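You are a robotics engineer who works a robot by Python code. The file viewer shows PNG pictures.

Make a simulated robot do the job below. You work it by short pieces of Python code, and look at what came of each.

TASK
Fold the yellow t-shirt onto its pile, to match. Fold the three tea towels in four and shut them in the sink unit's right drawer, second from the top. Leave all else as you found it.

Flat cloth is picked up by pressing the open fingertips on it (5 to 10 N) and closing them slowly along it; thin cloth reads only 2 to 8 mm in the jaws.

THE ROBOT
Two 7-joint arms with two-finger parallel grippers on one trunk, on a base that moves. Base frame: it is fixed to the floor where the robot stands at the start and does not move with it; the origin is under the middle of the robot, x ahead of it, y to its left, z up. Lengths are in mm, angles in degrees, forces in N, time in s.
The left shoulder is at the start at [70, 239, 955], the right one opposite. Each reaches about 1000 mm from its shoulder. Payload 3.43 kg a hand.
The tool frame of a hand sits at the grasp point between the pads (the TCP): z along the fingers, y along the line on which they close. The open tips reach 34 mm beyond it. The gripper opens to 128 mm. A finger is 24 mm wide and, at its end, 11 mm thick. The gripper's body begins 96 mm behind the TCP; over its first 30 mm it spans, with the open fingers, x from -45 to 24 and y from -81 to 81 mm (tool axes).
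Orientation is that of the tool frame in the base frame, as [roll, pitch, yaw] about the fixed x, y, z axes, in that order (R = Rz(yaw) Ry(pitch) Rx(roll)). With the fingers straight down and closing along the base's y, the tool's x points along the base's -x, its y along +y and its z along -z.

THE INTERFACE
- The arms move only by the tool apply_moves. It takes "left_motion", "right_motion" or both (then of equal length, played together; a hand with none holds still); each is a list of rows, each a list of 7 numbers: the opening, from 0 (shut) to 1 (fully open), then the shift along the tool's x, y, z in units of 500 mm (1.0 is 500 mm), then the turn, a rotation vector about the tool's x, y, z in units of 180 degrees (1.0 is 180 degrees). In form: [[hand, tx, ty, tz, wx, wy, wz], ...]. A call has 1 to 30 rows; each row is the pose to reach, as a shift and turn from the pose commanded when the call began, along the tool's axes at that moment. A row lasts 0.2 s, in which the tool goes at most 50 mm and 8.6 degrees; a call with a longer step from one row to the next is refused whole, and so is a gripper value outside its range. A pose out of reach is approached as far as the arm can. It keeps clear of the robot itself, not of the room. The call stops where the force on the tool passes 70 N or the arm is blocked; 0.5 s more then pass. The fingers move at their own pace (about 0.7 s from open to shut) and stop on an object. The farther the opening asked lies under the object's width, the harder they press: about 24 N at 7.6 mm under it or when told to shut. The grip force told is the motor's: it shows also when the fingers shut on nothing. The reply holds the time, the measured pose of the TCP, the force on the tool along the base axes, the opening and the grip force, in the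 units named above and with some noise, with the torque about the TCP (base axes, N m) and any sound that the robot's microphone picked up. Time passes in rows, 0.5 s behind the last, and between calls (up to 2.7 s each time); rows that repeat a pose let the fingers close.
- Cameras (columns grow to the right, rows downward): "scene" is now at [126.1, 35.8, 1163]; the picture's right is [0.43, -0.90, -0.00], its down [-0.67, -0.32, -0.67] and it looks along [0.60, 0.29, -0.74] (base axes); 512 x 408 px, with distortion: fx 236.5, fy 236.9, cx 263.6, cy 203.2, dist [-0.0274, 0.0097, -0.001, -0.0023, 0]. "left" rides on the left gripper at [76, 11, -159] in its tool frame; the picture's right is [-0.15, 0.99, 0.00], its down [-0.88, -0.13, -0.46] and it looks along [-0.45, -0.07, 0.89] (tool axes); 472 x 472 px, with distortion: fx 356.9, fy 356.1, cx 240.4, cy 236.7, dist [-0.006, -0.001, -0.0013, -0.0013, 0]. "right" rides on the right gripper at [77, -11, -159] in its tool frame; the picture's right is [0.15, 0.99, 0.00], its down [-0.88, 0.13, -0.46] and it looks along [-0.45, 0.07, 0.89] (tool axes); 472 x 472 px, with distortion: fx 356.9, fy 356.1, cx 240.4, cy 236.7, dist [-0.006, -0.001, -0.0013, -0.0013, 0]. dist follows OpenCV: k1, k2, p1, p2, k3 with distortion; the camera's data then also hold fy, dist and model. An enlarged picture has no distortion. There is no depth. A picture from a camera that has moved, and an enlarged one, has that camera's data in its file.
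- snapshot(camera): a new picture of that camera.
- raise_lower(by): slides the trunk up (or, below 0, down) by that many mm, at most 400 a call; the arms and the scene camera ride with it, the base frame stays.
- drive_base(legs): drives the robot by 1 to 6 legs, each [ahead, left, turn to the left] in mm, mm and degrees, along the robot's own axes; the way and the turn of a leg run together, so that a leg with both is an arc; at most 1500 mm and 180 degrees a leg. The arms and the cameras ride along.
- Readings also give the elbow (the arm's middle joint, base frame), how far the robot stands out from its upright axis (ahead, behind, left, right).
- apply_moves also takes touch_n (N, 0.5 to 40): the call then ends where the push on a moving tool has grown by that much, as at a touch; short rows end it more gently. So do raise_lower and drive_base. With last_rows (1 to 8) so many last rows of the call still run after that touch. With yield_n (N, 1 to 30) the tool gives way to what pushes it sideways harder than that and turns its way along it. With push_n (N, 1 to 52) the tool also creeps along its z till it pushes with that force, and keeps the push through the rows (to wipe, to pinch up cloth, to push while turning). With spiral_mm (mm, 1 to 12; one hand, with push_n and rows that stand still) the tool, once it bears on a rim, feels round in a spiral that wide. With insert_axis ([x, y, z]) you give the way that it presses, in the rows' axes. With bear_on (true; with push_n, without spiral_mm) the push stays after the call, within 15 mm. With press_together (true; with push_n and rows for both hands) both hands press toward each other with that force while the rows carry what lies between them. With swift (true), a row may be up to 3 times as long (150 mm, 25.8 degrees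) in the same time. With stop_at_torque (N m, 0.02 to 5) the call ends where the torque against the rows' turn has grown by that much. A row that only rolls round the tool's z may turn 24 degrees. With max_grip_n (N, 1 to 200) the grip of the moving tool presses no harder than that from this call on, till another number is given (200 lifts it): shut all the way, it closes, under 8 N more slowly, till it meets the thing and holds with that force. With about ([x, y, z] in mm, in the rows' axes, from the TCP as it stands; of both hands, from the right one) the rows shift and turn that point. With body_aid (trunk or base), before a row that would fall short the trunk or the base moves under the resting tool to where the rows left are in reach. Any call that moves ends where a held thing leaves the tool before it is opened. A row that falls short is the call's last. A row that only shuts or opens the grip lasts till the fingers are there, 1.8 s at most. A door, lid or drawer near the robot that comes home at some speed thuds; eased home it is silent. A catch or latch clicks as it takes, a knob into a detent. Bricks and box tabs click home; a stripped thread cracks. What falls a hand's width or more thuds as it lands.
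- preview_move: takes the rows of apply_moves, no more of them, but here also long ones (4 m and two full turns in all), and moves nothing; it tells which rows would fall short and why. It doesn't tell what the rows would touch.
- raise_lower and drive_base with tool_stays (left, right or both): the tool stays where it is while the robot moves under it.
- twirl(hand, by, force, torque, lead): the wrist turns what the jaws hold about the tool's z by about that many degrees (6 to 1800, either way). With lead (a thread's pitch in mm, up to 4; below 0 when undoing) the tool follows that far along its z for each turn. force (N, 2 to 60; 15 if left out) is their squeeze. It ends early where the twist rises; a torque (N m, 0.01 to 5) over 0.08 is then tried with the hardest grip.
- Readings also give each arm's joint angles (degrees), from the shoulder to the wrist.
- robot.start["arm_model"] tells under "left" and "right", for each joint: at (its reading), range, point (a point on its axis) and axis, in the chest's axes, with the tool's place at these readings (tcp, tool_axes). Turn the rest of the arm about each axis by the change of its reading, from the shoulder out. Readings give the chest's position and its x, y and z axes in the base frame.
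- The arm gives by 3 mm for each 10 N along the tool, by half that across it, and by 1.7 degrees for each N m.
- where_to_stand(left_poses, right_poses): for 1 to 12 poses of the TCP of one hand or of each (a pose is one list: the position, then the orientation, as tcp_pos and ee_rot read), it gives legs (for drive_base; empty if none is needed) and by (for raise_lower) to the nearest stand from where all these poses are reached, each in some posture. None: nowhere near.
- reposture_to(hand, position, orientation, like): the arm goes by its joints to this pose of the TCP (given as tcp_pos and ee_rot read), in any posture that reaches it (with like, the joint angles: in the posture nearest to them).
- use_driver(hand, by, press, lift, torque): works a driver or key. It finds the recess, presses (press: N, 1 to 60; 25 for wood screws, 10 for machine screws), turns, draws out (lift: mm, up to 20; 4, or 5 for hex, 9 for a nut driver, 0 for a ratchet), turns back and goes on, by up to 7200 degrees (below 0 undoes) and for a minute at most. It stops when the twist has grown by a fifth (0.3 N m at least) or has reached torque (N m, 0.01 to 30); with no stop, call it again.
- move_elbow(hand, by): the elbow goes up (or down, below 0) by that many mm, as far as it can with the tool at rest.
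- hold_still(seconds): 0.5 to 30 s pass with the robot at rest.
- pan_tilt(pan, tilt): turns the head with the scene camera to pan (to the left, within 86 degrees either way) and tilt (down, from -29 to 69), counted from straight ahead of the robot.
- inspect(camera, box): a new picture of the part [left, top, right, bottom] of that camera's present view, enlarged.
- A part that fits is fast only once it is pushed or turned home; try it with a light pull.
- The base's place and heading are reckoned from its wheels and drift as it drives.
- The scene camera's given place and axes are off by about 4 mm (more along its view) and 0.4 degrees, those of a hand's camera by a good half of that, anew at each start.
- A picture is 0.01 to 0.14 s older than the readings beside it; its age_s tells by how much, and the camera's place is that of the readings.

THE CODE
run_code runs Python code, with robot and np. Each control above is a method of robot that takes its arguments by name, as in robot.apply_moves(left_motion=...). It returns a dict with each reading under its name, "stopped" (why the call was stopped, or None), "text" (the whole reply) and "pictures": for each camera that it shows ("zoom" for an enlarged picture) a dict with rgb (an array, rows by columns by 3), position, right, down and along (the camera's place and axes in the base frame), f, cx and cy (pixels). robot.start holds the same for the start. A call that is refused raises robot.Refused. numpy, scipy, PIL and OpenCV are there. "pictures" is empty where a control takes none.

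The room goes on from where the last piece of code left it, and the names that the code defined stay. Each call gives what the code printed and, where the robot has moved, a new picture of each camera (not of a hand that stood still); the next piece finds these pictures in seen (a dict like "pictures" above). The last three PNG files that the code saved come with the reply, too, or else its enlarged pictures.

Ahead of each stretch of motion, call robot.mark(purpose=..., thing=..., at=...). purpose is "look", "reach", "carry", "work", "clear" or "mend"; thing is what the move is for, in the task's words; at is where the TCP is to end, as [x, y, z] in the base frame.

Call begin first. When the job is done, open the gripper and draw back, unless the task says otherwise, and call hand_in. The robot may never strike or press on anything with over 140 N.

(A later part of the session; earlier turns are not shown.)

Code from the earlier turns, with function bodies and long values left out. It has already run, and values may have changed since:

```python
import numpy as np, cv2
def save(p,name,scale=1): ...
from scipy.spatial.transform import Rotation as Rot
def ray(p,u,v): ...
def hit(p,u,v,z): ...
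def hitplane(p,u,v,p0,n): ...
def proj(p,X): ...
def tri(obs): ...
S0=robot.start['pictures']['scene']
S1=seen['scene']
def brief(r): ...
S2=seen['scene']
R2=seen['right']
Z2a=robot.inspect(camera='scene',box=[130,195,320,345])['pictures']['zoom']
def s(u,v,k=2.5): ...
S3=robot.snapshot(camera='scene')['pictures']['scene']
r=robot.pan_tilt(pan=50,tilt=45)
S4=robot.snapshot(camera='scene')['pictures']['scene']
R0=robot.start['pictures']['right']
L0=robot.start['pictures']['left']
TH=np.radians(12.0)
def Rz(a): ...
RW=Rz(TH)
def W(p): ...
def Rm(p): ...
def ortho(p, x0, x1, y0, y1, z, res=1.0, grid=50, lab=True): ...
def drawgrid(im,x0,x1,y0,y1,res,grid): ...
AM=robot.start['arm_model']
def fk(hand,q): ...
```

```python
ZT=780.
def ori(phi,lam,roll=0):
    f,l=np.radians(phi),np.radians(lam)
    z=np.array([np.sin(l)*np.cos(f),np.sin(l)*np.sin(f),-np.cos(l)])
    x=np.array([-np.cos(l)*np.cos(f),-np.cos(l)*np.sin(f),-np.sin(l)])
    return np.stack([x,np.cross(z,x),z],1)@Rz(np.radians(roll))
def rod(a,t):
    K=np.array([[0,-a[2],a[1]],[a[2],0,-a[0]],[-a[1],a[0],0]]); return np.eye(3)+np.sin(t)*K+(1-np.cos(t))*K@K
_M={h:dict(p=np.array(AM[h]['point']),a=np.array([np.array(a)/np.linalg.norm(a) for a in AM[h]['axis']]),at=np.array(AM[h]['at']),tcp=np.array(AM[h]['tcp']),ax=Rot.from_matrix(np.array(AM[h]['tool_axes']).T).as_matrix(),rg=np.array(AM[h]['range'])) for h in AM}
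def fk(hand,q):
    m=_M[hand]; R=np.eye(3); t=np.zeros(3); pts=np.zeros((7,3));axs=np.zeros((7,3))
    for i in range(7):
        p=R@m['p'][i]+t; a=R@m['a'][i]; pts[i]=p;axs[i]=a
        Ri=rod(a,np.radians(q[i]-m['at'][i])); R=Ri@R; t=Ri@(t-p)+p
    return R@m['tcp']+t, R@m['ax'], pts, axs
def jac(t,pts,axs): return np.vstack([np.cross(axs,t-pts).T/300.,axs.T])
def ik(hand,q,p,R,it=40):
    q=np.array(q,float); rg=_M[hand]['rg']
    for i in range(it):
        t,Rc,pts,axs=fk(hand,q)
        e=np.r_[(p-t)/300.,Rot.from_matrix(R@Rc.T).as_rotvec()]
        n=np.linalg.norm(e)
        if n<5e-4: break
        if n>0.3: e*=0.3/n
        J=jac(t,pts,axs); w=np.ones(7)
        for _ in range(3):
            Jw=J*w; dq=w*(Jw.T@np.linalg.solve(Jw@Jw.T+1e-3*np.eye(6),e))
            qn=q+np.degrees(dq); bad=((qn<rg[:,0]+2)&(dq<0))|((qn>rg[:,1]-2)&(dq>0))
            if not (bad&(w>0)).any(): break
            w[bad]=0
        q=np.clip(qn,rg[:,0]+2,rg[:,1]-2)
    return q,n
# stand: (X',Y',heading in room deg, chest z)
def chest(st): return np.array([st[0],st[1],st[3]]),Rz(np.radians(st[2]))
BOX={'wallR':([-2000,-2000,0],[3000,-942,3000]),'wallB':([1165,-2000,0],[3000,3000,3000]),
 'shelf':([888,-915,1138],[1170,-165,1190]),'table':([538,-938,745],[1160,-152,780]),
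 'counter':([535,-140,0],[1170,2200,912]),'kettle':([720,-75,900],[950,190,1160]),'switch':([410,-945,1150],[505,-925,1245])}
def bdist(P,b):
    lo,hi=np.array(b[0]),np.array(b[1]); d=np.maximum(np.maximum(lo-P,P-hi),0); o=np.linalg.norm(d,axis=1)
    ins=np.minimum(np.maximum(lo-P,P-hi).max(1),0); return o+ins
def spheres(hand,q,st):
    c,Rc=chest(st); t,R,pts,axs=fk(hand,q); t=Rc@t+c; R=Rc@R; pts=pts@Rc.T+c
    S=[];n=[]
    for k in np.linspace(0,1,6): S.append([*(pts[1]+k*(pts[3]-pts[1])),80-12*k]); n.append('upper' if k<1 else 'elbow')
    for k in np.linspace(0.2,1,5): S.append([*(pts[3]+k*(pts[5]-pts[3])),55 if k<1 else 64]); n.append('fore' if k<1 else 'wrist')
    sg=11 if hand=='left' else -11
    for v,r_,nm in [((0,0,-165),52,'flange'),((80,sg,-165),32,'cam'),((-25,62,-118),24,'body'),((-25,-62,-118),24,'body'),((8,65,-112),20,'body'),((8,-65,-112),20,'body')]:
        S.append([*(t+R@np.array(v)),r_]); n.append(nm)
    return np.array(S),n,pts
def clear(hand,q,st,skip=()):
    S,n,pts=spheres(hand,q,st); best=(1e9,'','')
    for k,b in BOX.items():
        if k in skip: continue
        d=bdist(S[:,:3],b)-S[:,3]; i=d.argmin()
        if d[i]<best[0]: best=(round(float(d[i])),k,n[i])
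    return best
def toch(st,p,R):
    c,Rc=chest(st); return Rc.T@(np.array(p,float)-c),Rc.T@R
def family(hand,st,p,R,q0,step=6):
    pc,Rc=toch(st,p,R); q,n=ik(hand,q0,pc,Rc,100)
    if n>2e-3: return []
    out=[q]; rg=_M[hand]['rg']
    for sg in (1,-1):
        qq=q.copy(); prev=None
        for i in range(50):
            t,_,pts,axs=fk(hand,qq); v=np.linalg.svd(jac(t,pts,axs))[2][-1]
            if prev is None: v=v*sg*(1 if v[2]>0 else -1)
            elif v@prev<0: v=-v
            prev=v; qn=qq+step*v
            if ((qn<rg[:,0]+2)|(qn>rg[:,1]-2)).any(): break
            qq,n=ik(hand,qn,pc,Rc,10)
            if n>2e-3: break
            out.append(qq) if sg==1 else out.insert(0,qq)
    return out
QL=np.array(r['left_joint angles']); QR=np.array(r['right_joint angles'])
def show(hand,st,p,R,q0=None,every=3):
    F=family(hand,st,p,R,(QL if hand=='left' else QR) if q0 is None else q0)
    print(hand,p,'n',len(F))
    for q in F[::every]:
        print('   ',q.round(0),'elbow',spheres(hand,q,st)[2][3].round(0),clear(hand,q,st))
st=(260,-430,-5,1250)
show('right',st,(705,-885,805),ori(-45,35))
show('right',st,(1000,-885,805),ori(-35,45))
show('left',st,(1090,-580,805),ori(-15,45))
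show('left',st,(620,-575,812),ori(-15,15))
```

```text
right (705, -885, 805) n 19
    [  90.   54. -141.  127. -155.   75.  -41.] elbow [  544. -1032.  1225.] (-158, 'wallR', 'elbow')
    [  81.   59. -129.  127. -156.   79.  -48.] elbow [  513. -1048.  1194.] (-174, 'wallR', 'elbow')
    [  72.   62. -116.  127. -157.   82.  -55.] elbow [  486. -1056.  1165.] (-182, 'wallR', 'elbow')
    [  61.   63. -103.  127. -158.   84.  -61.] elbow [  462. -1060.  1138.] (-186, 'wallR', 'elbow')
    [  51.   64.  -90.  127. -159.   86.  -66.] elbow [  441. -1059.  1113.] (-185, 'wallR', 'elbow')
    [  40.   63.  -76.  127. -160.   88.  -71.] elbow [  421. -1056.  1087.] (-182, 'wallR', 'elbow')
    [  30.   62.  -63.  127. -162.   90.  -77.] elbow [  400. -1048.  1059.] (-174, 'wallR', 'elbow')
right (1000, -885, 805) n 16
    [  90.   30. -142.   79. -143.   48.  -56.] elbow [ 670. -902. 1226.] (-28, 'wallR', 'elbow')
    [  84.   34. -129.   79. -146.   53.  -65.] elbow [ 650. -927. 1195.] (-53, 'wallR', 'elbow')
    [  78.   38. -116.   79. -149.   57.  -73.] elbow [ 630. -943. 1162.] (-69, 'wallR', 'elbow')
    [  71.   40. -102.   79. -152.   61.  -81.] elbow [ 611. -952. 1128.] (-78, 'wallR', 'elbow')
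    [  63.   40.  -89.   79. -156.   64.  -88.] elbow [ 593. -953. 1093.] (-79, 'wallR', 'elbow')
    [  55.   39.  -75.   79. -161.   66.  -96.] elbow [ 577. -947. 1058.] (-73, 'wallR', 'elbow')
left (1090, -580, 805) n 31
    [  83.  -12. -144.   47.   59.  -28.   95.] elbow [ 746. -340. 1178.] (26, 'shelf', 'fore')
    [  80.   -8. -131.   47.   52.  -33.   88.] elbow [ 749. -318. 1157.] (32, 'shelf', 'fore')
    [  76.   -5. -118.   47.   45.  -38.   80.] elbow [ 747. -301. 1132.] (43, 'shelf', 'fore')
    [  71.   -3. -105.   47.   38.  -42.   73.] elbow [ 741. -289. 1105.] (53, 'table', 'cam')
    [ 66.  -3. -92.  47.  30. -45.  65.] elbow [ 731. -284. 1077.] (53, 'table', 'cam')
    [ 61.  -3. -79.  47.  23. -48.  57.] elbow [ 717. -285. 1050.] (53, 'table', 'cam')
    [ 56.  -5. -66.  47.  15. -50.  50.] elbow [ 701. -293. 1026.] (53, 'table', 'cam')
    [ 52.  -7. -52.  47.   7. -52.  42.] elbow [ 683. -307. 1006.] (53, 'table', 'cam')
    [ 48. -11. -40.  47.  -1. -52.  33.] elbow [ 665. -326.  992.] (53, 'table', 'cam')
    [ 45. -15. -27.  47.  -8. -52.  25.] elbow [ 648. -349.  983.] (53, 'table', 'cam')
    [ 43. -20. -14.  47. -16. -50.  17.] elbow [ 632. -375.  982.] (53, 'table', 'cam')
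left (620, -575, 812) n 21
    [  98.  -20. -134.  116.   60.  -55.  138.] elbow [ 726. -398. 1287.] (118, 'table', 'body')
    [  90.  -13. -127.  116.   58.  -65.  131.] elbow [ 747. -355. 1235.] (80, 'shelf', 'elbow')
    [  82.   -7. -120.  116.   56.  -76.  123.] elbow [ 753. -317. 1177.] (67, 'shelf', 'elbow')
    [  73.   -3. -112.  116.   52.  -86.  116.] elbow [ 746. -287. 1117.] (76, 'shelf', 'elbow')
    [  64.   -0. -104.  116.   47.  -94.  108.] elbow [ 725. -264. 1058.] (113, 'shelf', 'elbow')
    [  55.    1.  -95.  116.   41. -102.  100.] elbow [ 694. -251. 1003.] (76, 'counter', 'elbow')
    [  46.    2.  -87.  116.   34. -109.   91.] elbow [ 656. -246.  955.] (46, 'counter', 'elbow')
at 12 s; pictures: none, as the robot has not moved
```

```python
SH={'left':np.array([66.7,238.1,0.9]),'right':np.array([66.7,-240.8,0.3])}
RG=_M['left']['rg']
R00={h:fk(h,np.zeros(7))[1] for h in SH}; print(R00)
a_=np.array([34.0,0,-428.3]); b_=np.array([-31.6,0,-336.7]); LT=236.0
def Ry(a): c,s_=np.cos(a),np.sin(a); return np.array([[c,0,s_],[0,1,0],[-s_,0,c]])
def aik(hand,p,R,psis=np.arange(-180,180,10),marg=3):
    # chest frame; returns list of (psi,q)
    sg=1 if hand=='left' else -1
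    w=p-LT*R[:,2]-SH[hand]; d=np.linalg.norm(w)
    la,lb=np.linalg.norm(a_),np.linalg.norm(b_); c=(d*d-la*la-lb*lb)/(2*la*lb)
    if abs(c)>1: return []
    q4=np.arccos(c)+np.arctan2(a_[0],-a_[2])-np.arctan2(b_[0],-b_[2])
    if np.degrees(q4)>RG[3,1]-marg or np.degrees(q4)<20: return []
    w0=a_+Ry(-q4)@b_; u0=w0/np.linalg.norm(w0); e0=a_-(a_@u0)*u0; e0/=np.linalg.norm(e0); B0=np.stack([u0,e0,np.cross(u0,e0)],1)
    u=w/d; dn=np.array([0,0,-1.])+u*u[2]; dn/=np.linalg.norm(dn); out_=np.cross(u,dn)*sg
    ps=np.radians(psis); E=np.cos(ps)[:,None]*dn+np.sin(ps)[:,None]*out_
    B=np.stack([np.tile(u,(len(ps),1)),E,np.cross(u,E)],2); R3=B@B0.T
    e=Rot.from_matrix(R3).as_euler('YXZ',degrees=True); q123=e*np.array([-1,sg,sg])
    R4=R3@Ry(-q4); Rw=np.transpose(R4,(0,2,1))@R@R00[hand].T
    e=Rot.from_matrix(Rw).as_euler('ZYZ',degrees=True)
    res=[]
    wr=lambda x:(x+180)%360-180
    for i in range(len(ps)):
        for s123 in (q123[i],np.array([wr(q123[i][0]+180),180-q123[i][1],wr(q123[i][2]+180)])):
          for ee in (e[i],np.array([wr(e[i][0]+180),-e[i][1],wr(e[i][2]+180)])):
            q=np.r_[s123,np.degrees(q4),ee*np.array([sg,-1,sg])]
            if ((q>RG[:,0]+marg)&(q<RG[:,1]-marg)).all(): res.append((psis[i],q))
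    return res
for h,q in (('left',QL),('right',QR)):
    t,R,_,_=fk(h,q); sols=aik(h,t,R)
    for ps,qq in sols: print(h,ps,qq.round(0),(fk(h,qq)[0]-t).round(0))
```

```text
{'left': array([[-1., -0.,  0.],
       [ 0.,  1.,  0.],
       [-0.,  0., -1.]]), 'right': array([[-1., -0.,  0.],
       [-0.,  1.,  0.],
       [-0.,  0., -1.]])}
left 70 [  66.   64.  -49.  137.   97. -111.   71.] [-0.  1.  1.]
left 70 [  66.   64.  -49.  137.  -83.  111. -109.] [-0.  1.  1.]
left 80 [  83.   68.  -70.  137.   98. -101.   70.] [-0.  1.  1.]
left 80 [  83.   68.  -70.  137.  -82.  101. -110.] [-0.  1.  1.]
left 90 [105.  69. -96. 137.  99. -91.  68.] [-0.  1.  1.]
left 90 [ 105.   69.  -96.  137.  -81.   91. -112.] [-1.  1.  1.]
left 100 [ 125.   66. -121.  137.  101.  -81.   67.] [-1.  1.  1.]
left 100 [ 125.   66. -121.  137.  -79.   81. -113.] [-1.  1.  1.]
left 100 [-55. 114.  59. 137. 101. -81.  67.] [-0.  1.  1.]
left 100 [ -55.  114.   59.  137.  -79.   81. -113.] [-0.  1.  1.]
left 110 [ 139.   61. -139.  137.  102.  -72.   65.] [-1.  1.  2.]
left 110 [ 139.   61. -139.  137.  -78.   72. -115.] [-1.  1.  2.]
left 110 [-41. 119.  41. 137. 102. -72.  65.] [-0.  1.  2.]
left 110 [ -41.  119.   41.  137.  -78.   72. -115.] [-0.  1.  2.]
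left 120 [-32. 126.  28. 137. 105. -62.  62.] [-0.  1.  2.]
left 120 [ -32.  126.   28.  137.  -75.   62. -118.] [-0.  1.  2.]
left 130 [-27. 133.  18. 137. 108. -53.  59.] [-0.  1.  2.]
left 130 [ -27.  133.   18.  137.  -72.   53. -121.] [-0.  1.  2.]
left 140 [-24. 141.  10. 137. 112. -43.  54.] [-0.  1.  2.]
left 140 [ -24.  141.   10.  137.  -68.   43. -126.] [-0.  1.  2.]
right 70 [  83.   12.  -65.  133.  101. -112.  122.] [ 0. -1.  1.]
right 70 [ 83.  12. -65. 133. -79. 112. -58.] [ 0. -1.  1.]
right 80 [  91.   15.  -73.  133.  103. -102.  120.] [ 0. -1.  1.]
right 80 [ 91.  15. -73. 133. -77. 102. -60.] [ 0. -1.  1.]
right 90 [ 99.  17. -81. 133. 104. -93. 117.] [ 0. -1.  1.]
right 90 [ 99.  17. -81. 133. -76.  93. -63.] [ 0. -1.  1.]
right 100 [107.  18. -89. 133. 106. -83. 115.] [ 0. -1.  1.]
right 100 [107.  18. -89. 133. -74.  83. -65.] [ 0. -1.  1.]
right 110 [116.  17. -98. 133. 108. -74. 112.] [ 0. -1.  2.]
right 110 [116.  17. -98. 133. -72.  74. -68.] [ 0. -1.  2.]
right 120 [ 124.   16. -106.  133.  111.  -64.  108.] [ 0. -1.  2.]
right 120 [ 124.   16. -106.  133.  -69.   64.  -72.] [ 0. -1.  2.]
right 130 [ 132.   13. -114.  133.  116.  -55.  104.] [ 0. -1.  2.]
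right 130 [ 132.   13. -114.  133.  -64.   55.  -76.] [ 0. -1.  2.]
right 140 [ 139.    9. -121.  133.  121.  -47.   98.] [ 0. -1.  2.]
right 140 [ 139.    9. -121.  133.  -59.   47.  -82.] [-0. -1.  2.]
right 150 [ 146.    4. -128.  133.  129.  -39.   89.] [-0. -1.  2.]
right 150 [ 146.    4. -128.  133.  -51.   39.  -91.] [-0. -1.  2.]
right 160 [ 152.   -1. -134.  133.  141.  -32.   77.] [-0. -1.  2.]
right 160 [ 152.   -1. -134.  133.  -39.   32. -103.] [-0. -1.  2.]
right 170 [ 157.   -7. -140.  133.  158.  -27.   60.] [-0. -1.  2.]
right 170 [ 157.   -7. -140.  133.  -22.   27. -120.] [-0. -1.  2.]
at 12 s; pictures: none, as the robot has not moved
```

```python
def table(hand,st,p,R,psis=np.arange(0,181,20),branch=None,skip=()):
    pc,Rc=toch(st,p,R); o={}
    for ps,q in aik(hand,pc,Rc,psis):
        if q[1]>100 and q[0]<0: continue
        o.setdefault(int(ps),[]).append(q)
    return o
def line(hand,st,p,R,name=''):
    o=table(hand,st,p,R); t=''
    for ps in range(0,181,20):
        if ps in o:
            c=clear(hand,o[ps][0],st,skip=()); br=''.join('+' if q[5]>0 else '-' for q in o[ps])
            t+=f"{c[0]:5d}{c[1][0]}{br:2s}"
        else: t+='     .  '
    print(f"{name:10s}{hand[0]}",t, '' if not o else 'q4 %d'%list(o.values())[0][0][3])
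KP=[('nearhem','right',(705,-885,808),ori(-45,30)),('nearhem2','right',(790,-885,900),ori(-45,30)),('farhem','right',(1000,-885,805),ori(-30,45)),('farhem2','right',(930,-885,885),ori(-30,45)),
 ('nearslv','left',(620,-575,812),ori(-30,10)),('nearslv2','left',(920,-575,812),ori(-30,40)),('farslv','left',(1090,-580,805),ori(-30,45)),('farslv2','left',(937,-580,970),ori(-30,45)),
 ('hemfar','left',(920,-890,805),ori(-60,45)),('hemnear','right',(785,-890,805),ori(-20,35)),('pile','left',(1070,-290,835),ori(0,45)),('pile','right',(1070,-410,835),ori(10,45))]
for st in [(260,-430,-5,1250),(300,-350,-15,1200),(300,-330,-30,1200),(260,-300,-20,1100),(330,-400,-25,1300)]:
    print(st)
    for n,h,p,R in KP: line(h,st,p,R,n)
```

```text
(260, -430, -5, 1250)
nearhem   r    16w-    16w-   -27w-  -110w-  -167w-+ -191w-+ -178w-+     .       .       .   q4 125
nearhem2  r      .       .       .   -125w-+ -170w-+ -180w-+ -156w-+     .       .       .   q4 120
farhem    r    13w-    12w-     4w-   -49w-   -82w-+  -89w-+  -71w-+     .       .       .   q4 80
farhem2   r    13w-    12w-   -29w-   -95w-  -135w-+ -144w-+ -121w-+     .       .       .   q4 102
nearslv   l      .       .       .     51c-+  100s-+   62s-+   81s-+     .       .       .   q4 114
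nearslv2  l    32t-    44t-    -1c-    17c-+   28k-+   49k-+   48s-+   57s-+     .       .   q4 89
farslv    l    53t-    53t-    53t-+   54t-+   55t-+   44s-+   23s-+     .       .       .   q4 48
farslv2   l    21s-    21s-    21s-    20s-+   16k-+   19s-+   19s-+   19s-+     .       .   q4 99
hemfar    l      .       .       .       .       .       .       .       .       .       .   
hemnear   r   -13w-   -14w-   -33w-  -112w-+ -168w-+ -192w-+ -183w-+     .       .       .   q4 116
pile      l    29c-   -47c-   -35c-   -31k-   -50k-+  -77k-+  -19k-+     .       .       .   q4 83
pile      r    72s-    72s-    71s-    71s-+   66s-+   43s-+   24s-+   12s-+     .       .   q4 61
(300, -350, -15, 1200)
nearhem   r    16w-    16w-    15w-   -59w-+ -114w-+ -140w-+ -133w-+     .       .       .   q4 124
nearhem2  r      .       .       .    -79w-+ -120w-+ -130w-+ -107w-+     .       .       .   q4 117
farhem    r    13w-    12w-    11w-    -7w-   -40w-+  -50w-+  -34w-+     .       .       .   q4 79
farhem2   r     4t-    12w-    11w-   -50w-+  -89w-+  -99w-+  -79w-+     .       .       .   q4 100
nearslv   l      .       .       .     72c-+   57s-+   10s-+   44s-+     .       .       .   q4 114
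nearslv2  l   -19t-    -4t-   -23c-   -22c-+   13k-+  -20s-+  -24s-+   20s-+     .       .   q4 98
farslv    l    47t-    38c-    15c-    22c-+   33k-+   -6s-+  -26s-+  -28s-+     .       .   q4 68
farslv2   l    21s-    21s-    17c-    20s-+  -20s-+  -29s-+   19s-+   19s-+     .       .   q4 106
hemfar    l      .       .       .       .       .       .       .       .       .       .   
hemnear   r   -14w-   -14w-   -15w-+  -61w-+ -113w-+ -138w-+ -132w-+     .       .       .   q4 114
pile      l   -22c-   -93c-   -94c-   -94k-  -135k-+ -105k-+  -50k-+     .       .       .   q4 101
pile      r    48t-    60t-    71s-    71s-+   70s-+   50s-+   27s-+   11s-+     .       .   q4 73
(300, -330, -30, 1200)
nearhem   r    16w-    15w-    15w-   -35w-+  -84w-+ -104w-+  -94w-+     .       .       .   q4 112
nearhem2  r    16w-    15w-    15w-+  -43w-+  -80w-+  -87w-+  -65w-+     .       .       .   q4 103
farhem    r    12w-    12w-    11w-    10w-+   10w-+   10w-+   10w-+   10w-+     .       .   q4 59
farhem2   r    12w-    12w-    11w-    -7w-+  -39w-+  -64s-+  -45s-+     .       .       .   q4 84
nearslv   l      .       .       .     91c-+   36s-+  -28s-+   15s-+  110s-+     .       .   q4 121
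nearslv2  l   -38t-   -22t-   -23c-   -30c-    18k-+  -45s-+  -58s-+     .       .       .   q4 108
farslv    l    11t-    24t-    -4c-    -5c-+   18k-+  -34s-+  -80s-+     .       .       .   q4 82
farslv2   l    15t-    21s-    20s-    20s-+  -39s-+  -46s-+    4s-+   19s-+     .       .   q4 115
hemfar    l      .     53t-    53t-+   54t-+   54t-+   41s-+   37s-+   51s-+     .       .   q4 47
hemnear   r   -14w-   -14w-   -15w-+  -35w-+  -80w-+  -99w-+  -90w-+     .       .       .   q4 101
pile      l   -41t-   -93c-  -111c-  -108k-  -166k-+ -108k-+  -48k-+     .       .       .   q4 111
pile      r      .       .     71s-+   71s-+   70s-+   61s-+     .       .       .       .   q4 55
(260, -300, -20, 1100)
nearhem   r      .       .     15w-+  -43w-+  -83w-+  -94w-+  -74w-+     .       .       .   q4 116
nearhem2  r      .       .       .    -42w-+  -70w-+  -70w-+  -58s-+     .       .       .   q4 103
farhem    r     2t-    12w-    11w-    11w-+   10w-+   10w-+   10w-+     .       .       .   q4 66
farhem2   r   -11t-     7t-    11w-+   -7w-+  -35w-+  -38w-+  -32s-+     .       .       .   q4 87
nearslv   l      .       .       .       .     81c-+   35s-+   62s-+  123t-+     .       .   q4 110
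nearslv2  l   -65t-   -49t-   -33c-   -38c-+    3k-+   13k-+    4s-+   44s-+     .       .   q4 95
farslv    l     9t-     2c-    -7c-+   -4c-+   23k-+   28k-+    7s-+    4s-+     .       .   q4 64
farslv2   l    15t-    20c-    12c-+   20s-+    6k-+   -4s-+   19s-+   19s-+     .       .   q4 97
hemfar    l      .       .       .       .       .       .       .       .       .       .   
hemnear   r   -14w-   -14w-   -15w-+  -41w-+  -79w-+  -90w-+  -73w-+     .       .       .   q4 105
pile      l   -71t-   -99c-  -141c-   -79k-+ -147k-+ -141k-+  -72k-+     .       .       .   q4 100
pile      r      .     33t-    63t-+   71s-+   70s-+   68s-+   57s-+   47s-+     .       .   q4 65
(330, -400, -25, 1300)
nearhem   r    16w-    16w-    10w-   -71w-  -129w-+ -156w-+ -149w-+     .       .       .   q4 116
nearhem2  r    16w-    15w-   -18w-   -90w-+ -136w-+ -150w-+ -131w-+     .       .       .   q4 112
farhem    r    12w-    12w-    11w-    -4w-   -33w-   -41w-+  -28w-+     .       .       .   q4 67
farhem2   r    12w-    12w-     4w-   -58w-   -97w-+ -108w-+  -90w-+     .       .       .   q4 93
nearslv   l      .       .       .     99s-+    3s-+  -37s-+   13s-+     .       .       .   q4 121
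nearslv2  l    34t-     7c-   -27c-    17k-    11s-   -72s-   -52s-      .       .       .   q4 106
farslv    l    53t-    53c-    23c-    45k-     1s-   -70s-+  -74s-+     .       .       .   q4 80
farslv2   l    21s-    21s-    18c-    20s-   -68s-+  -32s-+   -3s-+     .       .       .   q4 120
hemfar    l    53t-    53t-    53t-+   54t-+   33s-+   11s-+   13s-+     .       .       .   q4 52
hemnear   r   -14w-   -14w-   -15w-   -72w-+ -127w-+ -154w-+ -150w-+     .       .       .   q4 106
pile      l    23c-   -69c-   -42c-   -67k-  -123k-   -77k-   -29k-      .       .       .   q4 106
pile      r      .       .     72s-    71s-+   61s-+   44s-+     .       .       .       .   q4 52
at 12 s; pictures: none, as the robot has not moved
```

```python
print('kettle base',Rm(hit(S0,*s(725,178),925)),Rm(hit(S0,*s(645,170),925)),Rm(hit(S0,*s(805,175),925)),Rm(hit(S0,*s(725,210),912)))
print('kettle handle low',Rm(tri([(S0,*s(858,118)),(S4,*s(826,418,2)),(S2,*s(187,750))])[0]))
print('handle top',Rm(tri([(S4,*s(850,358,2)),(S2,*s(140,680))])[0]))
print('switch',Rm([638,-807,1198]), 'counter FR',Rm(hit(S4,*s(819,628,2),912)),Rm(hit(S2,*s(410,900),912)),Rm(hit(R2,*s(440,504,2),912)))
print('shelf FR',Rm(hitplane(S1,*s(636,168),W([890,0,0]),W([1,0,0]))),Rm(hitplane(S1,*s(636,198),W([890,0,0]),W([1,0,0]))))
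for q in [(95,175),(113,228)]: print('shelf FL',Rm(hitplane(S1,*s(*q),W([890,0,0]),W([1,0,0]))))
for q in [(168,312),(520,265),(140,230),(515,207)]: print('bracket',Rm(hitplane(S1,*s(*q),W([1160,0,0]),W([1,0,0]))))
print('wall corner',Rm(hitplane(S1,*s(581,330),W([1168,0,0]),W([1,0,0]))),Rm(hitplane(S2,*s(570,150),W([1168,0,0]),W([1,0,0]))))
st=(260,-430,-5,1250)
pc,Rc=toch(st,(610,-770,960),ori(-35,30))
for ps,q in aik('right',pc,Rc,np.arange(-20,100,10)): print(ps,q.round(0),clear('right',q,st),fk('right',q)[2][3].round(0))
print(pc)
```

```text
kettle base [831.1 101.7 925. ] [833.8 193.4 925. ] [862.5  16.3 925. ] [777.6  92.2 912. ]
kettle handle low [856.8 -26.1 984.4]
handle top [ 961.6  -15.2 1038.6]
switch [ 456.3 -922.  1198. ] counter FR [ 542.2 -126.   912. ] [ 537.  -138.6  912. ] [ 528.6 -136.3  912. ]
shelf FR [ 890.  -853.  1189.7] [ 890.  -851.8 1146.4]
shelf FL [ 890.  -172.5 1184.3]
shelf FL [ 890.  -169.5 1141.8]
bracket [1160.  -222.9 1020.6]
bracket [1160.  -797.4 1022.8]
bracket [1160.  -227.7 1121.2]
bracket [1160.  -800.  1124.9]
wall corner [1168.  -947.8  870.1] [1168.  -947.  1619.6]
[ 378.3 -308.2 -290. ]
at 12 s; pictures: none, as the robot has not moved
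```

```python
BOX['shelf']=([888,-856,1138],[1170,-165,1190]); BOX['kettle']=([735,-60,900],[950,200,1160]); BOX['counter']=([530,-138,0],[1170,2200,912])
BOX['brk1']=([1050,-235,1020],[1170,-215,1140]); BOX['brk2']=([1050,-810,1020],[1170,-790,1140])
KP=[('ready','right',(620,-780,930),ori(-35,30)),('nearhem','right',(705,-880,808),ori(-45,30)),('nearhem1','right',(767,-880,880),ori(-45,30)),('nearhem2','right',(835,-880,815),ori(-45,30)),
 ('nearslv','left',(620,-575,812),ori(-20,0)),('nearslv1','left',(767,-575,960),ori(-20,20)),('nearslv2','left',(920,-575,812),ori(-20,35))]
for st in [(170,-430,-5,1300),(170,-400,-10,1250),(150,-350,-15,1250),(130,-300,-20,1200)]:
    print(st)
    for n,h,p,R in KP: line(h,st,p,R,n)
st=(170,-400,-10,1300)
pc,Rc=toch(st,(620,-780,930),ori(-35,30))
for ps,q in aik('right',pc,Rc,np.arange(-20,100,10)): print(ps,q.round(0),clear('right',q,st),fk('right',q)[2][3].round(0))
print(pc)
```

```text
(170, -430, -5, 1300)
ready     r      .       .       .   -105w-+ -150w-+ -157w-+ -124w-+     .       .       .   q4 137
nearhem   r    21w-    21w-   -17w-   -90w-  -137w-+ -152w-+ -135w-+     .       .       .   q4 107
nearhem1  r    21w-    21w-   -26w-   -93w-+ -134w-+ -144w-+ -122w-+     .       .       .   q4 103
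nearhem2  r    21w-    21w-     2w-   -53w-+  -87w-+  -95w-+  -76w-+     .       .       .   q4 83
nearslv   l      .       .     65c-+   92c-+  125t-+  125t-+  126t-+  126t-+     .       .   q4 92
nearslv1  l      .       .    105s-+  104s-+   96k-+  104s-+  103s-+  103s-+     .       .   q4 94
nearslv2  l    89t-    89t-    89t-    90t-+   91t-+   91t-+   92t-+     .       .       .   q4 60
(170, -400, -10, 1250)
ready     r      .       .       .       .   -139w-+ -146w-+ -115w-+     .       .       .   q4 136
nearhem   r    21w-    21w-    -7w-   -78w-+ -124w-+ -139w-+ -121w-+     .       .       .   q4 107
nearhem1  r    21w-    21w-   -14w-   -79w-+ -118w-+ -126w-+ -103w-+     .       .       .   q4 101
nearhem2  r    21w-    21w-    15w-   -39w-+  -71w-+  -79w-+  -60w-+     .       .       .   q4 82
nearslv   l      .       .       .     70c-+  125k-+  125t-+  126t-+  126t-+     .       .   q4 96
nearslv1  l      .       .       .    104s-+   85k-+  104s-+  103s-+  103s-+     .       .   q4 97
nearslv2  l    89t-    89t-    63c-    75c-+   91t-+   91t-+   89s-+   86s-+     .       .   q4 68
(150, -350, -15, 1250)
ready     r      .       .       .    -57w-+ -102w-+ -111w-+  -83w-+     .       .       .   q4 127
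nearhem   r    21w-    21w-    20w-   -32w-+  -74w-+  -89w-+  -74w-+     .       .       .   q4 96
nearhem1  r    21w-    20w-    20w-   -30w-+  -65w-+  -73w-+  -53w-+     .       .       .   q4 90
nearhem2  r    21w-    20w-    20w-    18w-+   -9w-+  -33s-+  -19s-+     .       .       .   q4 68
nearslv   l      .       .     55c-+   76c-+  125t-+  125t-+  126t-+  126t-+     .       .   q4 89
nearslv1  l      .       .     95c-+  104s-+   87k-+  104s-+  103s-+  103s-+     .       .   q4 90
nearslv2  l    89t-    87c-    70c-    85c-+   91t-+   91t-+   92t-+   90s-+     .       .   q4 61
(130, -300, -20, 1200)
ready     r      .       .       .    -23w-+  -62w-+  -68w-+  -39w-+     .       .       .   q4 119
nearhem   r    21w-    20w-    20w-     7w-+  -29w-+  -40w-+  -25w-+     .       .       .   q4 88
nearhem1  r    21w-    20w-    20w-+   17w-+  -12w-+  -17w-+  -12s-+     .       .       .   q4 78
nearhem2  r    21w-    20w-    20w-    19w-+   19w-+   19w-+   19w-+   19w-+     .       .   q4 54
nearslv   l      .       .       .     65c-+  121c-+  126t-+  126t-+  127t-+     .       .   q4 85
nearslv1  l      .       .       .    104s-+   89k-+  104s-+  103s-+  103s-+     .       .   q4 84
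nearslv2  l    89t-    66c-    57c-    68c-+   91t-+   92t-+   92t-+   93t-+     .       .   q4 58
-20 [  12.  -16.   13.  133.  -24. -109.   -4.] (109, 'wallR', 'body') [ 185. -131. -398.]
50 [  22.   38.  -34.  133.   20. -112.   69.] (-50, 'wallR', 'elbow') [ 222. -493. -311.]
50 [  22.   38.  -34.  133. -160.  112. -111.] (-50, 'wallR', 'elbow') [ 222. -493. -311.]
60 [  29.   45.  -45.  133.   25. -108.   79.] (-86, 'wallR', 'elbow') [ 242. -526. -270.]
60 [  29.   45.  -45.  133. -155.  108. -101.] (-86, 'wallR', 'elbow') [ 242. -526. -270.]
70 [  38.   50.  -57.  133.   29. -104.   88.] (-113, 'wallR', 'elbow') [ 264. -550. -224.]
70 [  38.   50.  -57.  133. -151.  104.  -92.] (-113, 'wallR', 'elbow') [ 264. -550. -224.]
80 [ 50.  53. -72. 133.  33. -99.  97.] (-133, 'wallR', 'elbow') [ 288. -565. -174.]
80 [  50.   53.  -72.  133. -147.   99.  -83.] (-133, 'wallR', 'elbow') [ 288. -565. -174.]
90 [ 63.  55. -89. 133.  35. -93. 105.] (-142, 'wallR', 'elbow') [ 313. -571. -123.]
90 [  63.   55.  -89.  133. -145.   93.  -75.] (-142, 'wallR', 'elbow') [ 313. -571. -123.]
[ 509.1 -296.1 -370. ]
at 12 s; pictures: none, as the robot has not moved
```

```python
st=(150,-350,-15,1290)
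pc,Rc=toch(st,(670,-800,930),ori(-45,50))
for ps,q in aik('right',pc,Rc,np.arange(-20,100,10)):
    if q[5]<0: print(ps,q.round(0),clear('right',q,st),fk('right',q)[2][3].round(0),clear('right',q,(0,0,-12,1354)))
print(pc)
for n,h,p,R in [('g','right',(705,-885,808),ori(-70,30)),('g','right',(705,-885,808),ori(-90,25)),('m','right',(767,-885,885),ori(-80,35)),('e','right',(840,-885,820),ori(-90,30))]:
    line(h,st,p,R,n)
    for ps,q in aik(h,*toch(st,p,R),np.array([20])): print(q.round(0))
```

```text
-20 [ 13. -16.   9. 120. -31. -79.   8.] (128, 'wallR', 'body') [ 192. -125. -394.] (209, 'counter', 'body')
-10 [ 12.  -9.   2. 120. -29. -84.  17.] (127, 'wallR', 'body') [ 190. -177. -406.] (209, 'counter', 'body')
0 [ 12.  -1.  -4. 120. -26. -88.  25.] (127, 'wallR', 'body') [ 192. -230. -411.] (209, 'counter', 'body')
10 [ 13.   7. -11. 120. -22. -92.  33.] (127, 'wallR', 'body') [ 198. -283. -406.] (209, 'counter', 'body')
20 [ 15.  14. -18. 120. -18. -95.  42.] (127, 'wallR', 'body') [ 209. -334. -394.] (210, 'counter', 'body')
30 [ 18.  21. -25. 120. -14. -98.  51.] (98, 'wallR', 'elbow') [ 223. -382. -374.] (210, 'counter', 'body')
40 [  22.   28.  -33.  120.   -9. -100.   61.] (52, 'wallR', 'elbow') [ 241. -424. -347.] (210, 'counter', 'body')
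50 [  28.   34.  -42.  120.   -4. -101.   70.] (12, 'wallR', 'elbow') [ 261. -460. -314.] (210, 'counter', 'body')
60 [  35.   39.  -53.  120.    1. -101.   80.] (-22, 'wallR', 'elbow') [ 283. -489. -275.] (211, 'counter', 'body')
70 [  44.   43.  -65.  120.    7. -100.   89.] (-48, 'wallR', 'elbow') [ 307. -510. -232.] (211, 'counter', 'body')
80 [ 54.  45. -79. 120.  12. -99.  99.] (-66, 'wallR', 'elbow') [ 332. -522. -187.] (211, 'counter', 'body')
90 [ 64.  46. -93. 120.  16. -96. 108.] (-75, 'wallR', 'elbow') [ 357. -525. -140.] (211, 'counter', 'body')
[ 618.7 -300.1 -360. ]
g         r    48w-+   47w-    46w-    -3w-+  -40w-+  -59s-+  -54s-+     .       .       .   q4 85
[ 27.  14. -13.  86.  -9. -96.  61.]
g         r    61w-+   60w-    60w-     8w-+  -25w-+  -52s-+  -37s-+     .       .       .   q4 76
[  33.   13.  -14.   77.   -7. -103.   79.]
m         r    69w-+   69w-    68w-    21w-+  -22s-+  -31s-+   -9s-+     .       .       .   q4 75
[  39.   10.  -17.   76.  -15. -102.   70.]
e         r    59s-+   59s-    59s-    58s-+   57s-+   57s-+   56s-+   55s-+     .       .   q4 30
[ 57.   3. -20.  30. -11. -82.  85.]
at 12 s; pictures: none, as the robot has not moved
```

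```python
TT=np.zeros(3)
def W(p): return np.array(p,float)@RW.T+TT
def Rm(p): return (np.array(p,float)-TT)@RW
cur=dict(r)
def upd(r):
    global cur
    cur.update({k:v for k,v in r.items() if k!='pictures'}); return r
def pose(h):
    return Rm(cur[h+'_tcp_pos']), RW.T@Rot.from_euler('xyz',cur[h+'_ee_rot'],degrees=True).as_matrix()
def stand():
    c=Rm(cur['chest position']); ax=np.array(cur['chest axes'][0])@RW
    return (c[0],c[1],np.degrees(np.arctan2(ax[1],ax[0])),c[2])
def Q(h): return np.array(cur[h+'_joint angles'])
def psi_of(h,q):
    t,R,pts,_=fk(h,q); sg=1 if h=='left' else -1
    u=pts[5]-SH[h]; u/=np.linalg.norm(u); dn=np.array([0,0,-1.])+u*u[2]; dn/=np.linalg.norm(dn); o=np.cross(u,dn)*sg; e=pts[3]-SH[h]
    return np.degrees(np.arctan2(e@o,e@dn))
def rep(hs=('left','right')):
    st=stand(); print('t',cur['time'],'stopped',cur['stopped'],'stand',np.array(st).round(1))
    for h in hs:
        p,R=pose(h); z=R[:,2]
        print(f" {h[0]} p",p.round(1),'z',z.round(2).tolist(),'y',R[:,1].round(2).tolist(),'F',(np.array(cur[h+'_wrist_force'])@RW).round(1),'w',cur[h+'_width'],'g',cur[h+'_grasp_force'])
        print('    q',Q(h).round(0),'psi %.0f'%psi_of(h,Q(h)),'clear',clear(h,Q(h),st))
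pc=np.array([618.7,-300.1,-390.])
sol=[q for ps,q in aik('right',pc,Rc,np.array([20])) if q[5]<0][0]; print(sol)
C=np.array(cur['chest axes']).T; pb=np.array(cur['chest position'])+C@pc; Rb=C@Rc
robot.mark(purpose="reach",thing="the yellow t-shirt",at=pb.round().tolist())
try:
    r=upd(robot.reposture_to(hand='right',position=pb.tolist(),orientation=Rot.from_matrix(Rb).as_euler('xyz',degrees=True).tolist(),like=sol.tolist()))
    print(r['text'][:200]); rep()
except robot.Refused as e: print('refused',e)
```

```text
[ 13.   14.  -18.  116.8 -19.2 -90.6  44.2]
time: 18.3
left_tcp_pos: [407.9, 326.4, 1172.0]
left_ee_rot: [-179.9, -0.3, 180.0]
left_wrist_force: [0.4, 0.1, 0.3]
left_ft_torque: [-0.03, 0.08, -0.03]
left_width: 128.1
left_grasp_force: 0.0
left_j
t 18.3 stopped None stand [   4.1    0.2  -12.  1355.2]
 l p [ 466.8  234.5 1172. ] z [-0.01, -0.0, -1.0] y [0.21, 0.98, -0.0] F [0.4 0.  0.3] w 128.1 g 0.0
    q [  78.   67.  -64.  137.   98. -103.   70.] psi 78 clear (259, 'kettle', 'body')
 r p [ 546.7 -421.6  962.7] z [0.57, -0.51, -0.64] y [0.67, 0.74, -0.0] F [ 1.3 -2.8  0.7] w 128.1 g 0.0
    q [ 18.  25. -31. 117. -13. -95.  59.] psi 36 clear (192, 'counter', 'body')
at 18 s; pictures: scene, right
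```

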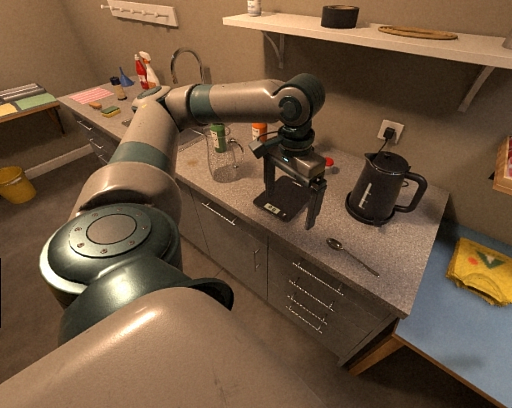

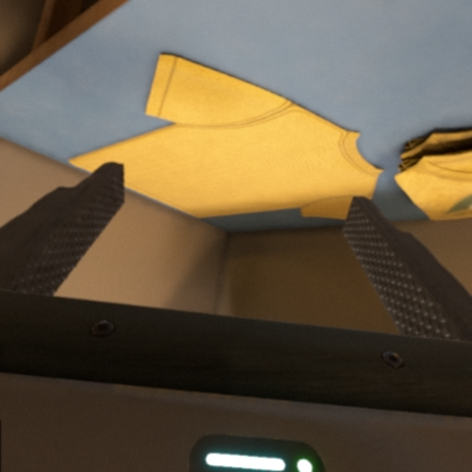

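```python
S5=seen['scene']; R5=seen['right']
Z5=robot.inspect(camera='scene',box=[427,225,512,315])['pictures']['zoom']
robot.mark(purpose="look",thing="the pile of t-shirts",at=pb.round().tolist())
r=upd(robot.pan_tilt(pan=-12,tilt=42))
S6=robot.snapshot(camera='scene')['pictures']['scene']
def zoomat(P,cam='scene',pad=6,ref=None):
    ref=ref or robot.snapshot(camera=cam)['pictures'][cam]
    uv=proj(ref,W(np.atleast_2d(P))); H,Wd=ref['rgb'].shape[:2]
    b=[max(0,uv[:,0].min()-pad),max(0,uv[:,1].min()-pad),min(Wd,uv[:,0].max()+pad),min(H,uv[:,1].max()+pad)]
    return robot.inspect(camera=cam,box=[int(round(x)) for x in b])['pictures']['zoom']
def boxpts(x0,x1,y0,y1,z0,z1=None):
    return [(x,y,z) for x in (x0,x1) for y in (y0,y1) for z in (z0,z0 if z1 is None else z1)]
Z6=zoomat(boxpts(810,1100,-460,-230,780,830),ref=S6)
Z6s=zoomat(boxpts(880,1170,-860,-160,1150,1230),ref=S6)
save(Z5,'a1.png',1.6); save(Z6,'a2.png',2); save(Z6s,'a3.png',2)
```

```text
at 20 s; pictures: scene, a1.png, a2.png, a3.png
```

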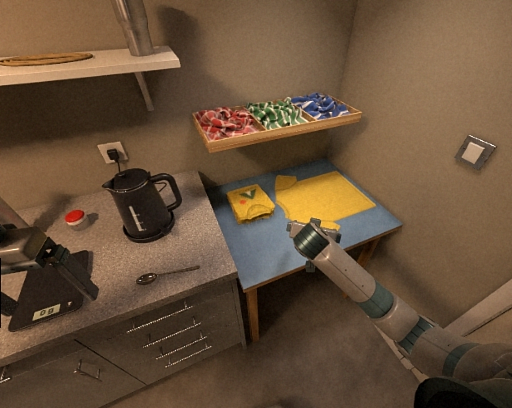

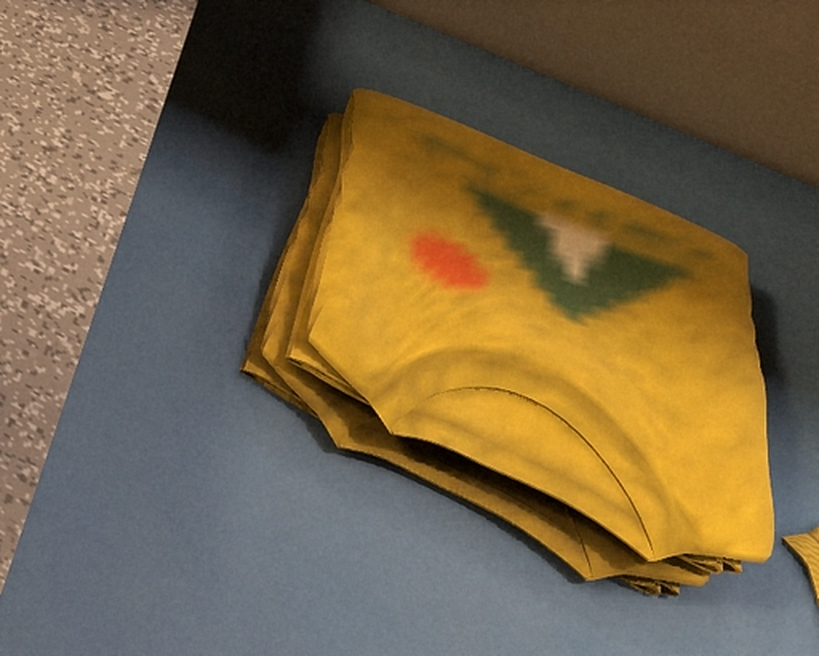

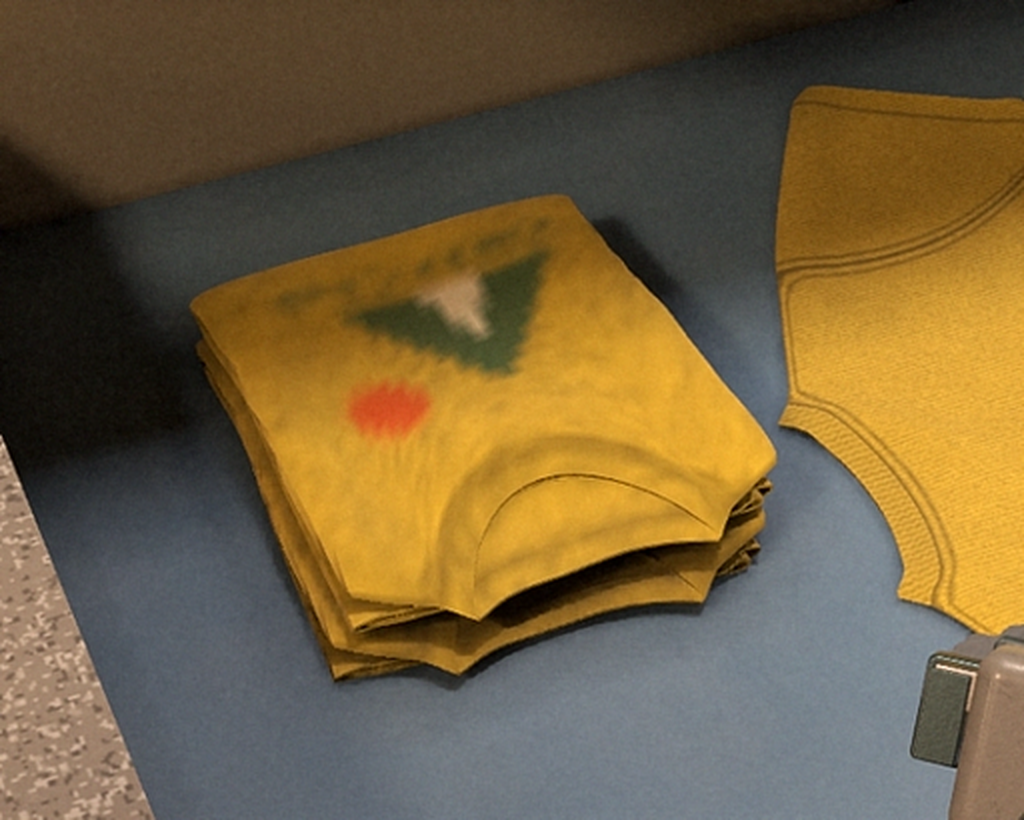

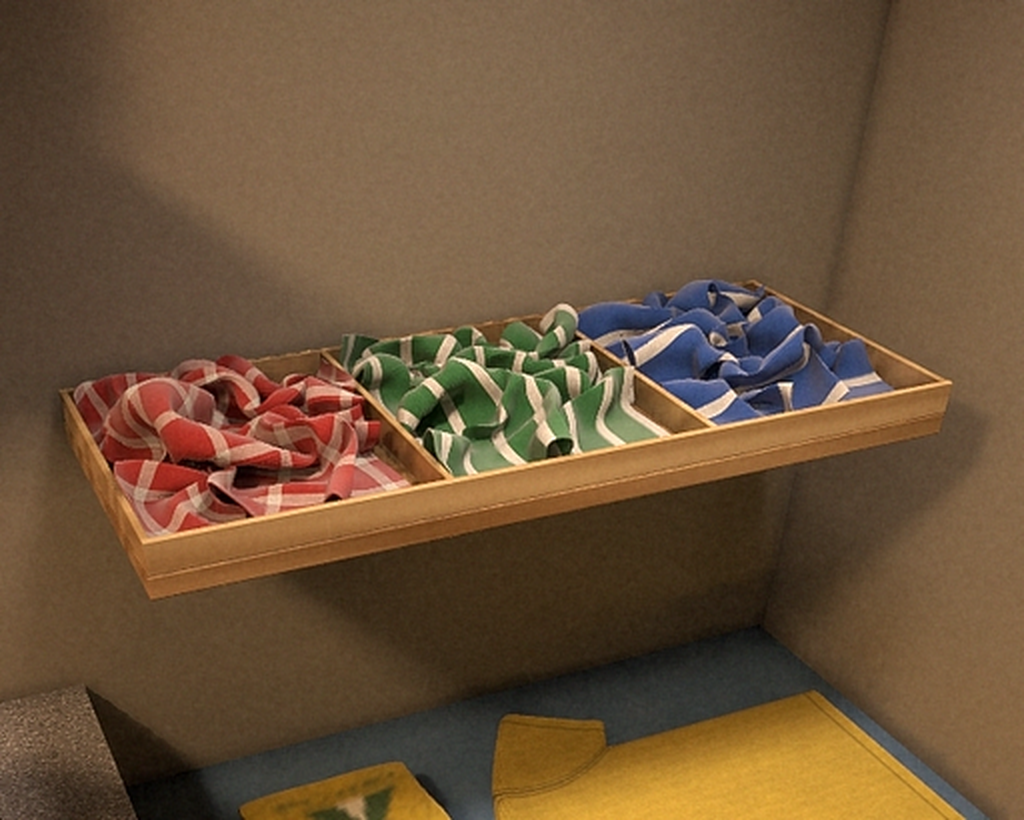

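```python
ZR5=zoomat(boxpts(815,1000,-520,-330,780,830),cam='right')
save(ZR5,'a1.png',2)
for zz in (810,820,830):
    print(zz,[Rm(hit(Z6,*s(*q,2),zz))[:2].round(0).tolist() for q in [(192,300),(566,196),(776,462),(719,541),(478,618),(352,598)]])
print('lower',[Rm(hit(Z6,*s(*q,2),790))[:2].round(0).tolist() for q in [(335,680),(460,674),(701,602),(750,568)]])
print('shirt neck',[Rm(hit(Z6,*s(*q,2),781))[:2].round(0).tolist() for q in [(779,425),(899,598)]])
print('shelf',[Rm(hit(Z6s,*s(*q,2),1185))[:2].round(0).tolist() for q in [(141,542),(951,381),(61,391),(757,281),(452,478),(716,425)]])
```

```text
810 [[1048.0, -246.0], [1050.0, -417.0], [859.0, -427.0], [828.0, -387.0], [827.0, -288.0], [856.0, -249.0]]
820 [[1036.0, -244.0], [1038.0, -412.0], [850.0, -422.0], [819.0, -383.0], [818.0, -285.0], [847.0, -246.0]]
830 [[1024.0, -241.0], [1026.0, -407.0], [840.0, -417.0], [810.0, -378.0], [809.0, -282.0], [837.0, -244.0]]
lower [[837.0, -234.0], [821.0, -278.0], [819.0, -376.0], [828.0, -401.0]]
shirt neck [[907.0, -452.0], [798.0, -451.0]]
shelf [[883.0, -169.0], [887.0, -844.0], [1159.0, -172.0], [1164.0, -847.0], [888.0, -394.0], [890.0, -618.0]]
at 20 s; pictures: a1.png
```

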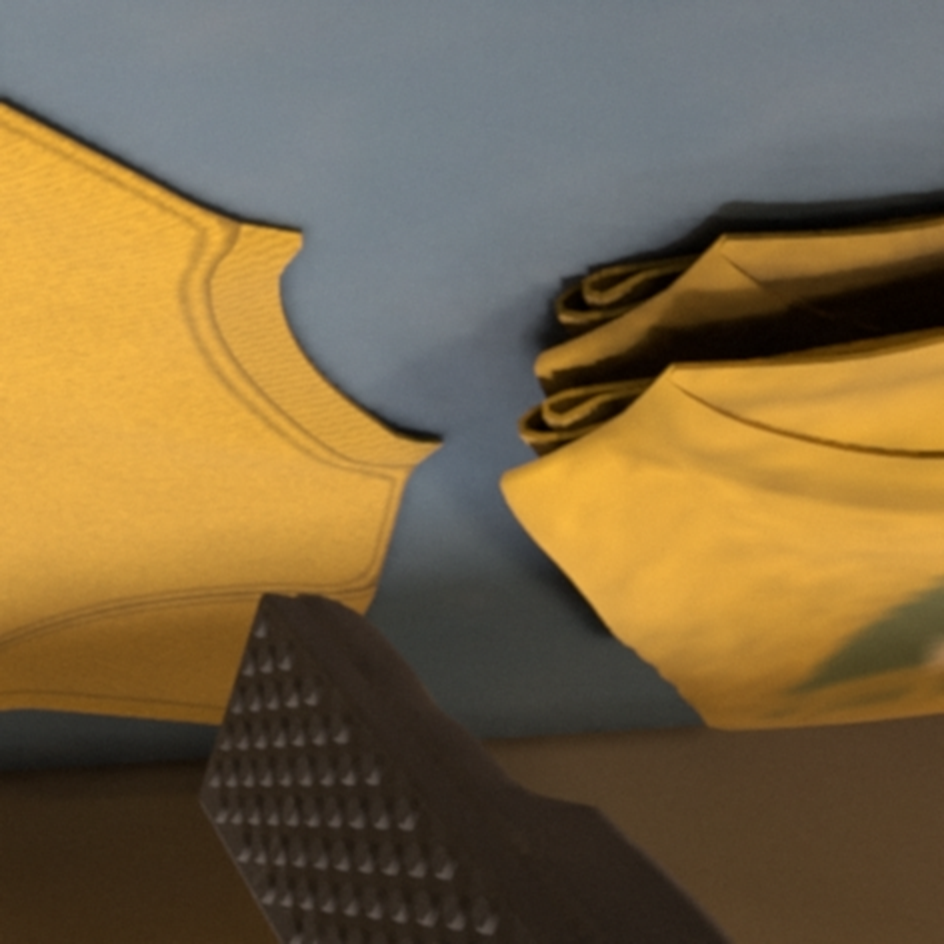

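```python
def T3(*o):
    X,e=tri(list(o)); return Rm(X).round(1).tolist(),e
print('pile collar R',T3((Z6,*s(719,541,2)),(ZR5,*s(670,366,2))))
print('pile shoulder R',T3((Z6,*s(776,462,2)),(ZR5,*s(500,480,2))))
print('lower collar R',T3((Z6,*s(701,602,2)),(ZR5,*s(722,235,2))))
print('shirt neck far',T3((Z6,*s(779,425,2)),(ZR5,*s(443,440,2))))
print('shirt neck near',T3((Z6,*s(899,598,2)),(ZR5,*s(303,232,2))))
save(ortho(Z6,780,1100,-500,-200,820,0.4),'a1.png')
```

```text
pile collar R ([841.1, -392.4, 795.1], [1.5, 1.5])
pile shoulder R ([865.4, -430.0, 803.7], [0.3, 0.3])
lower collar R ([834.5, -381.8, 771.3], [1.8, 1.8])
shirt neck far ([922.1, -459.6, 765.1], [0.6, 0.6])
shirt neck near ([815.1, -460.7, 760.5], [0.6, 0.6])
at 20 s; pictures: a1.png
```

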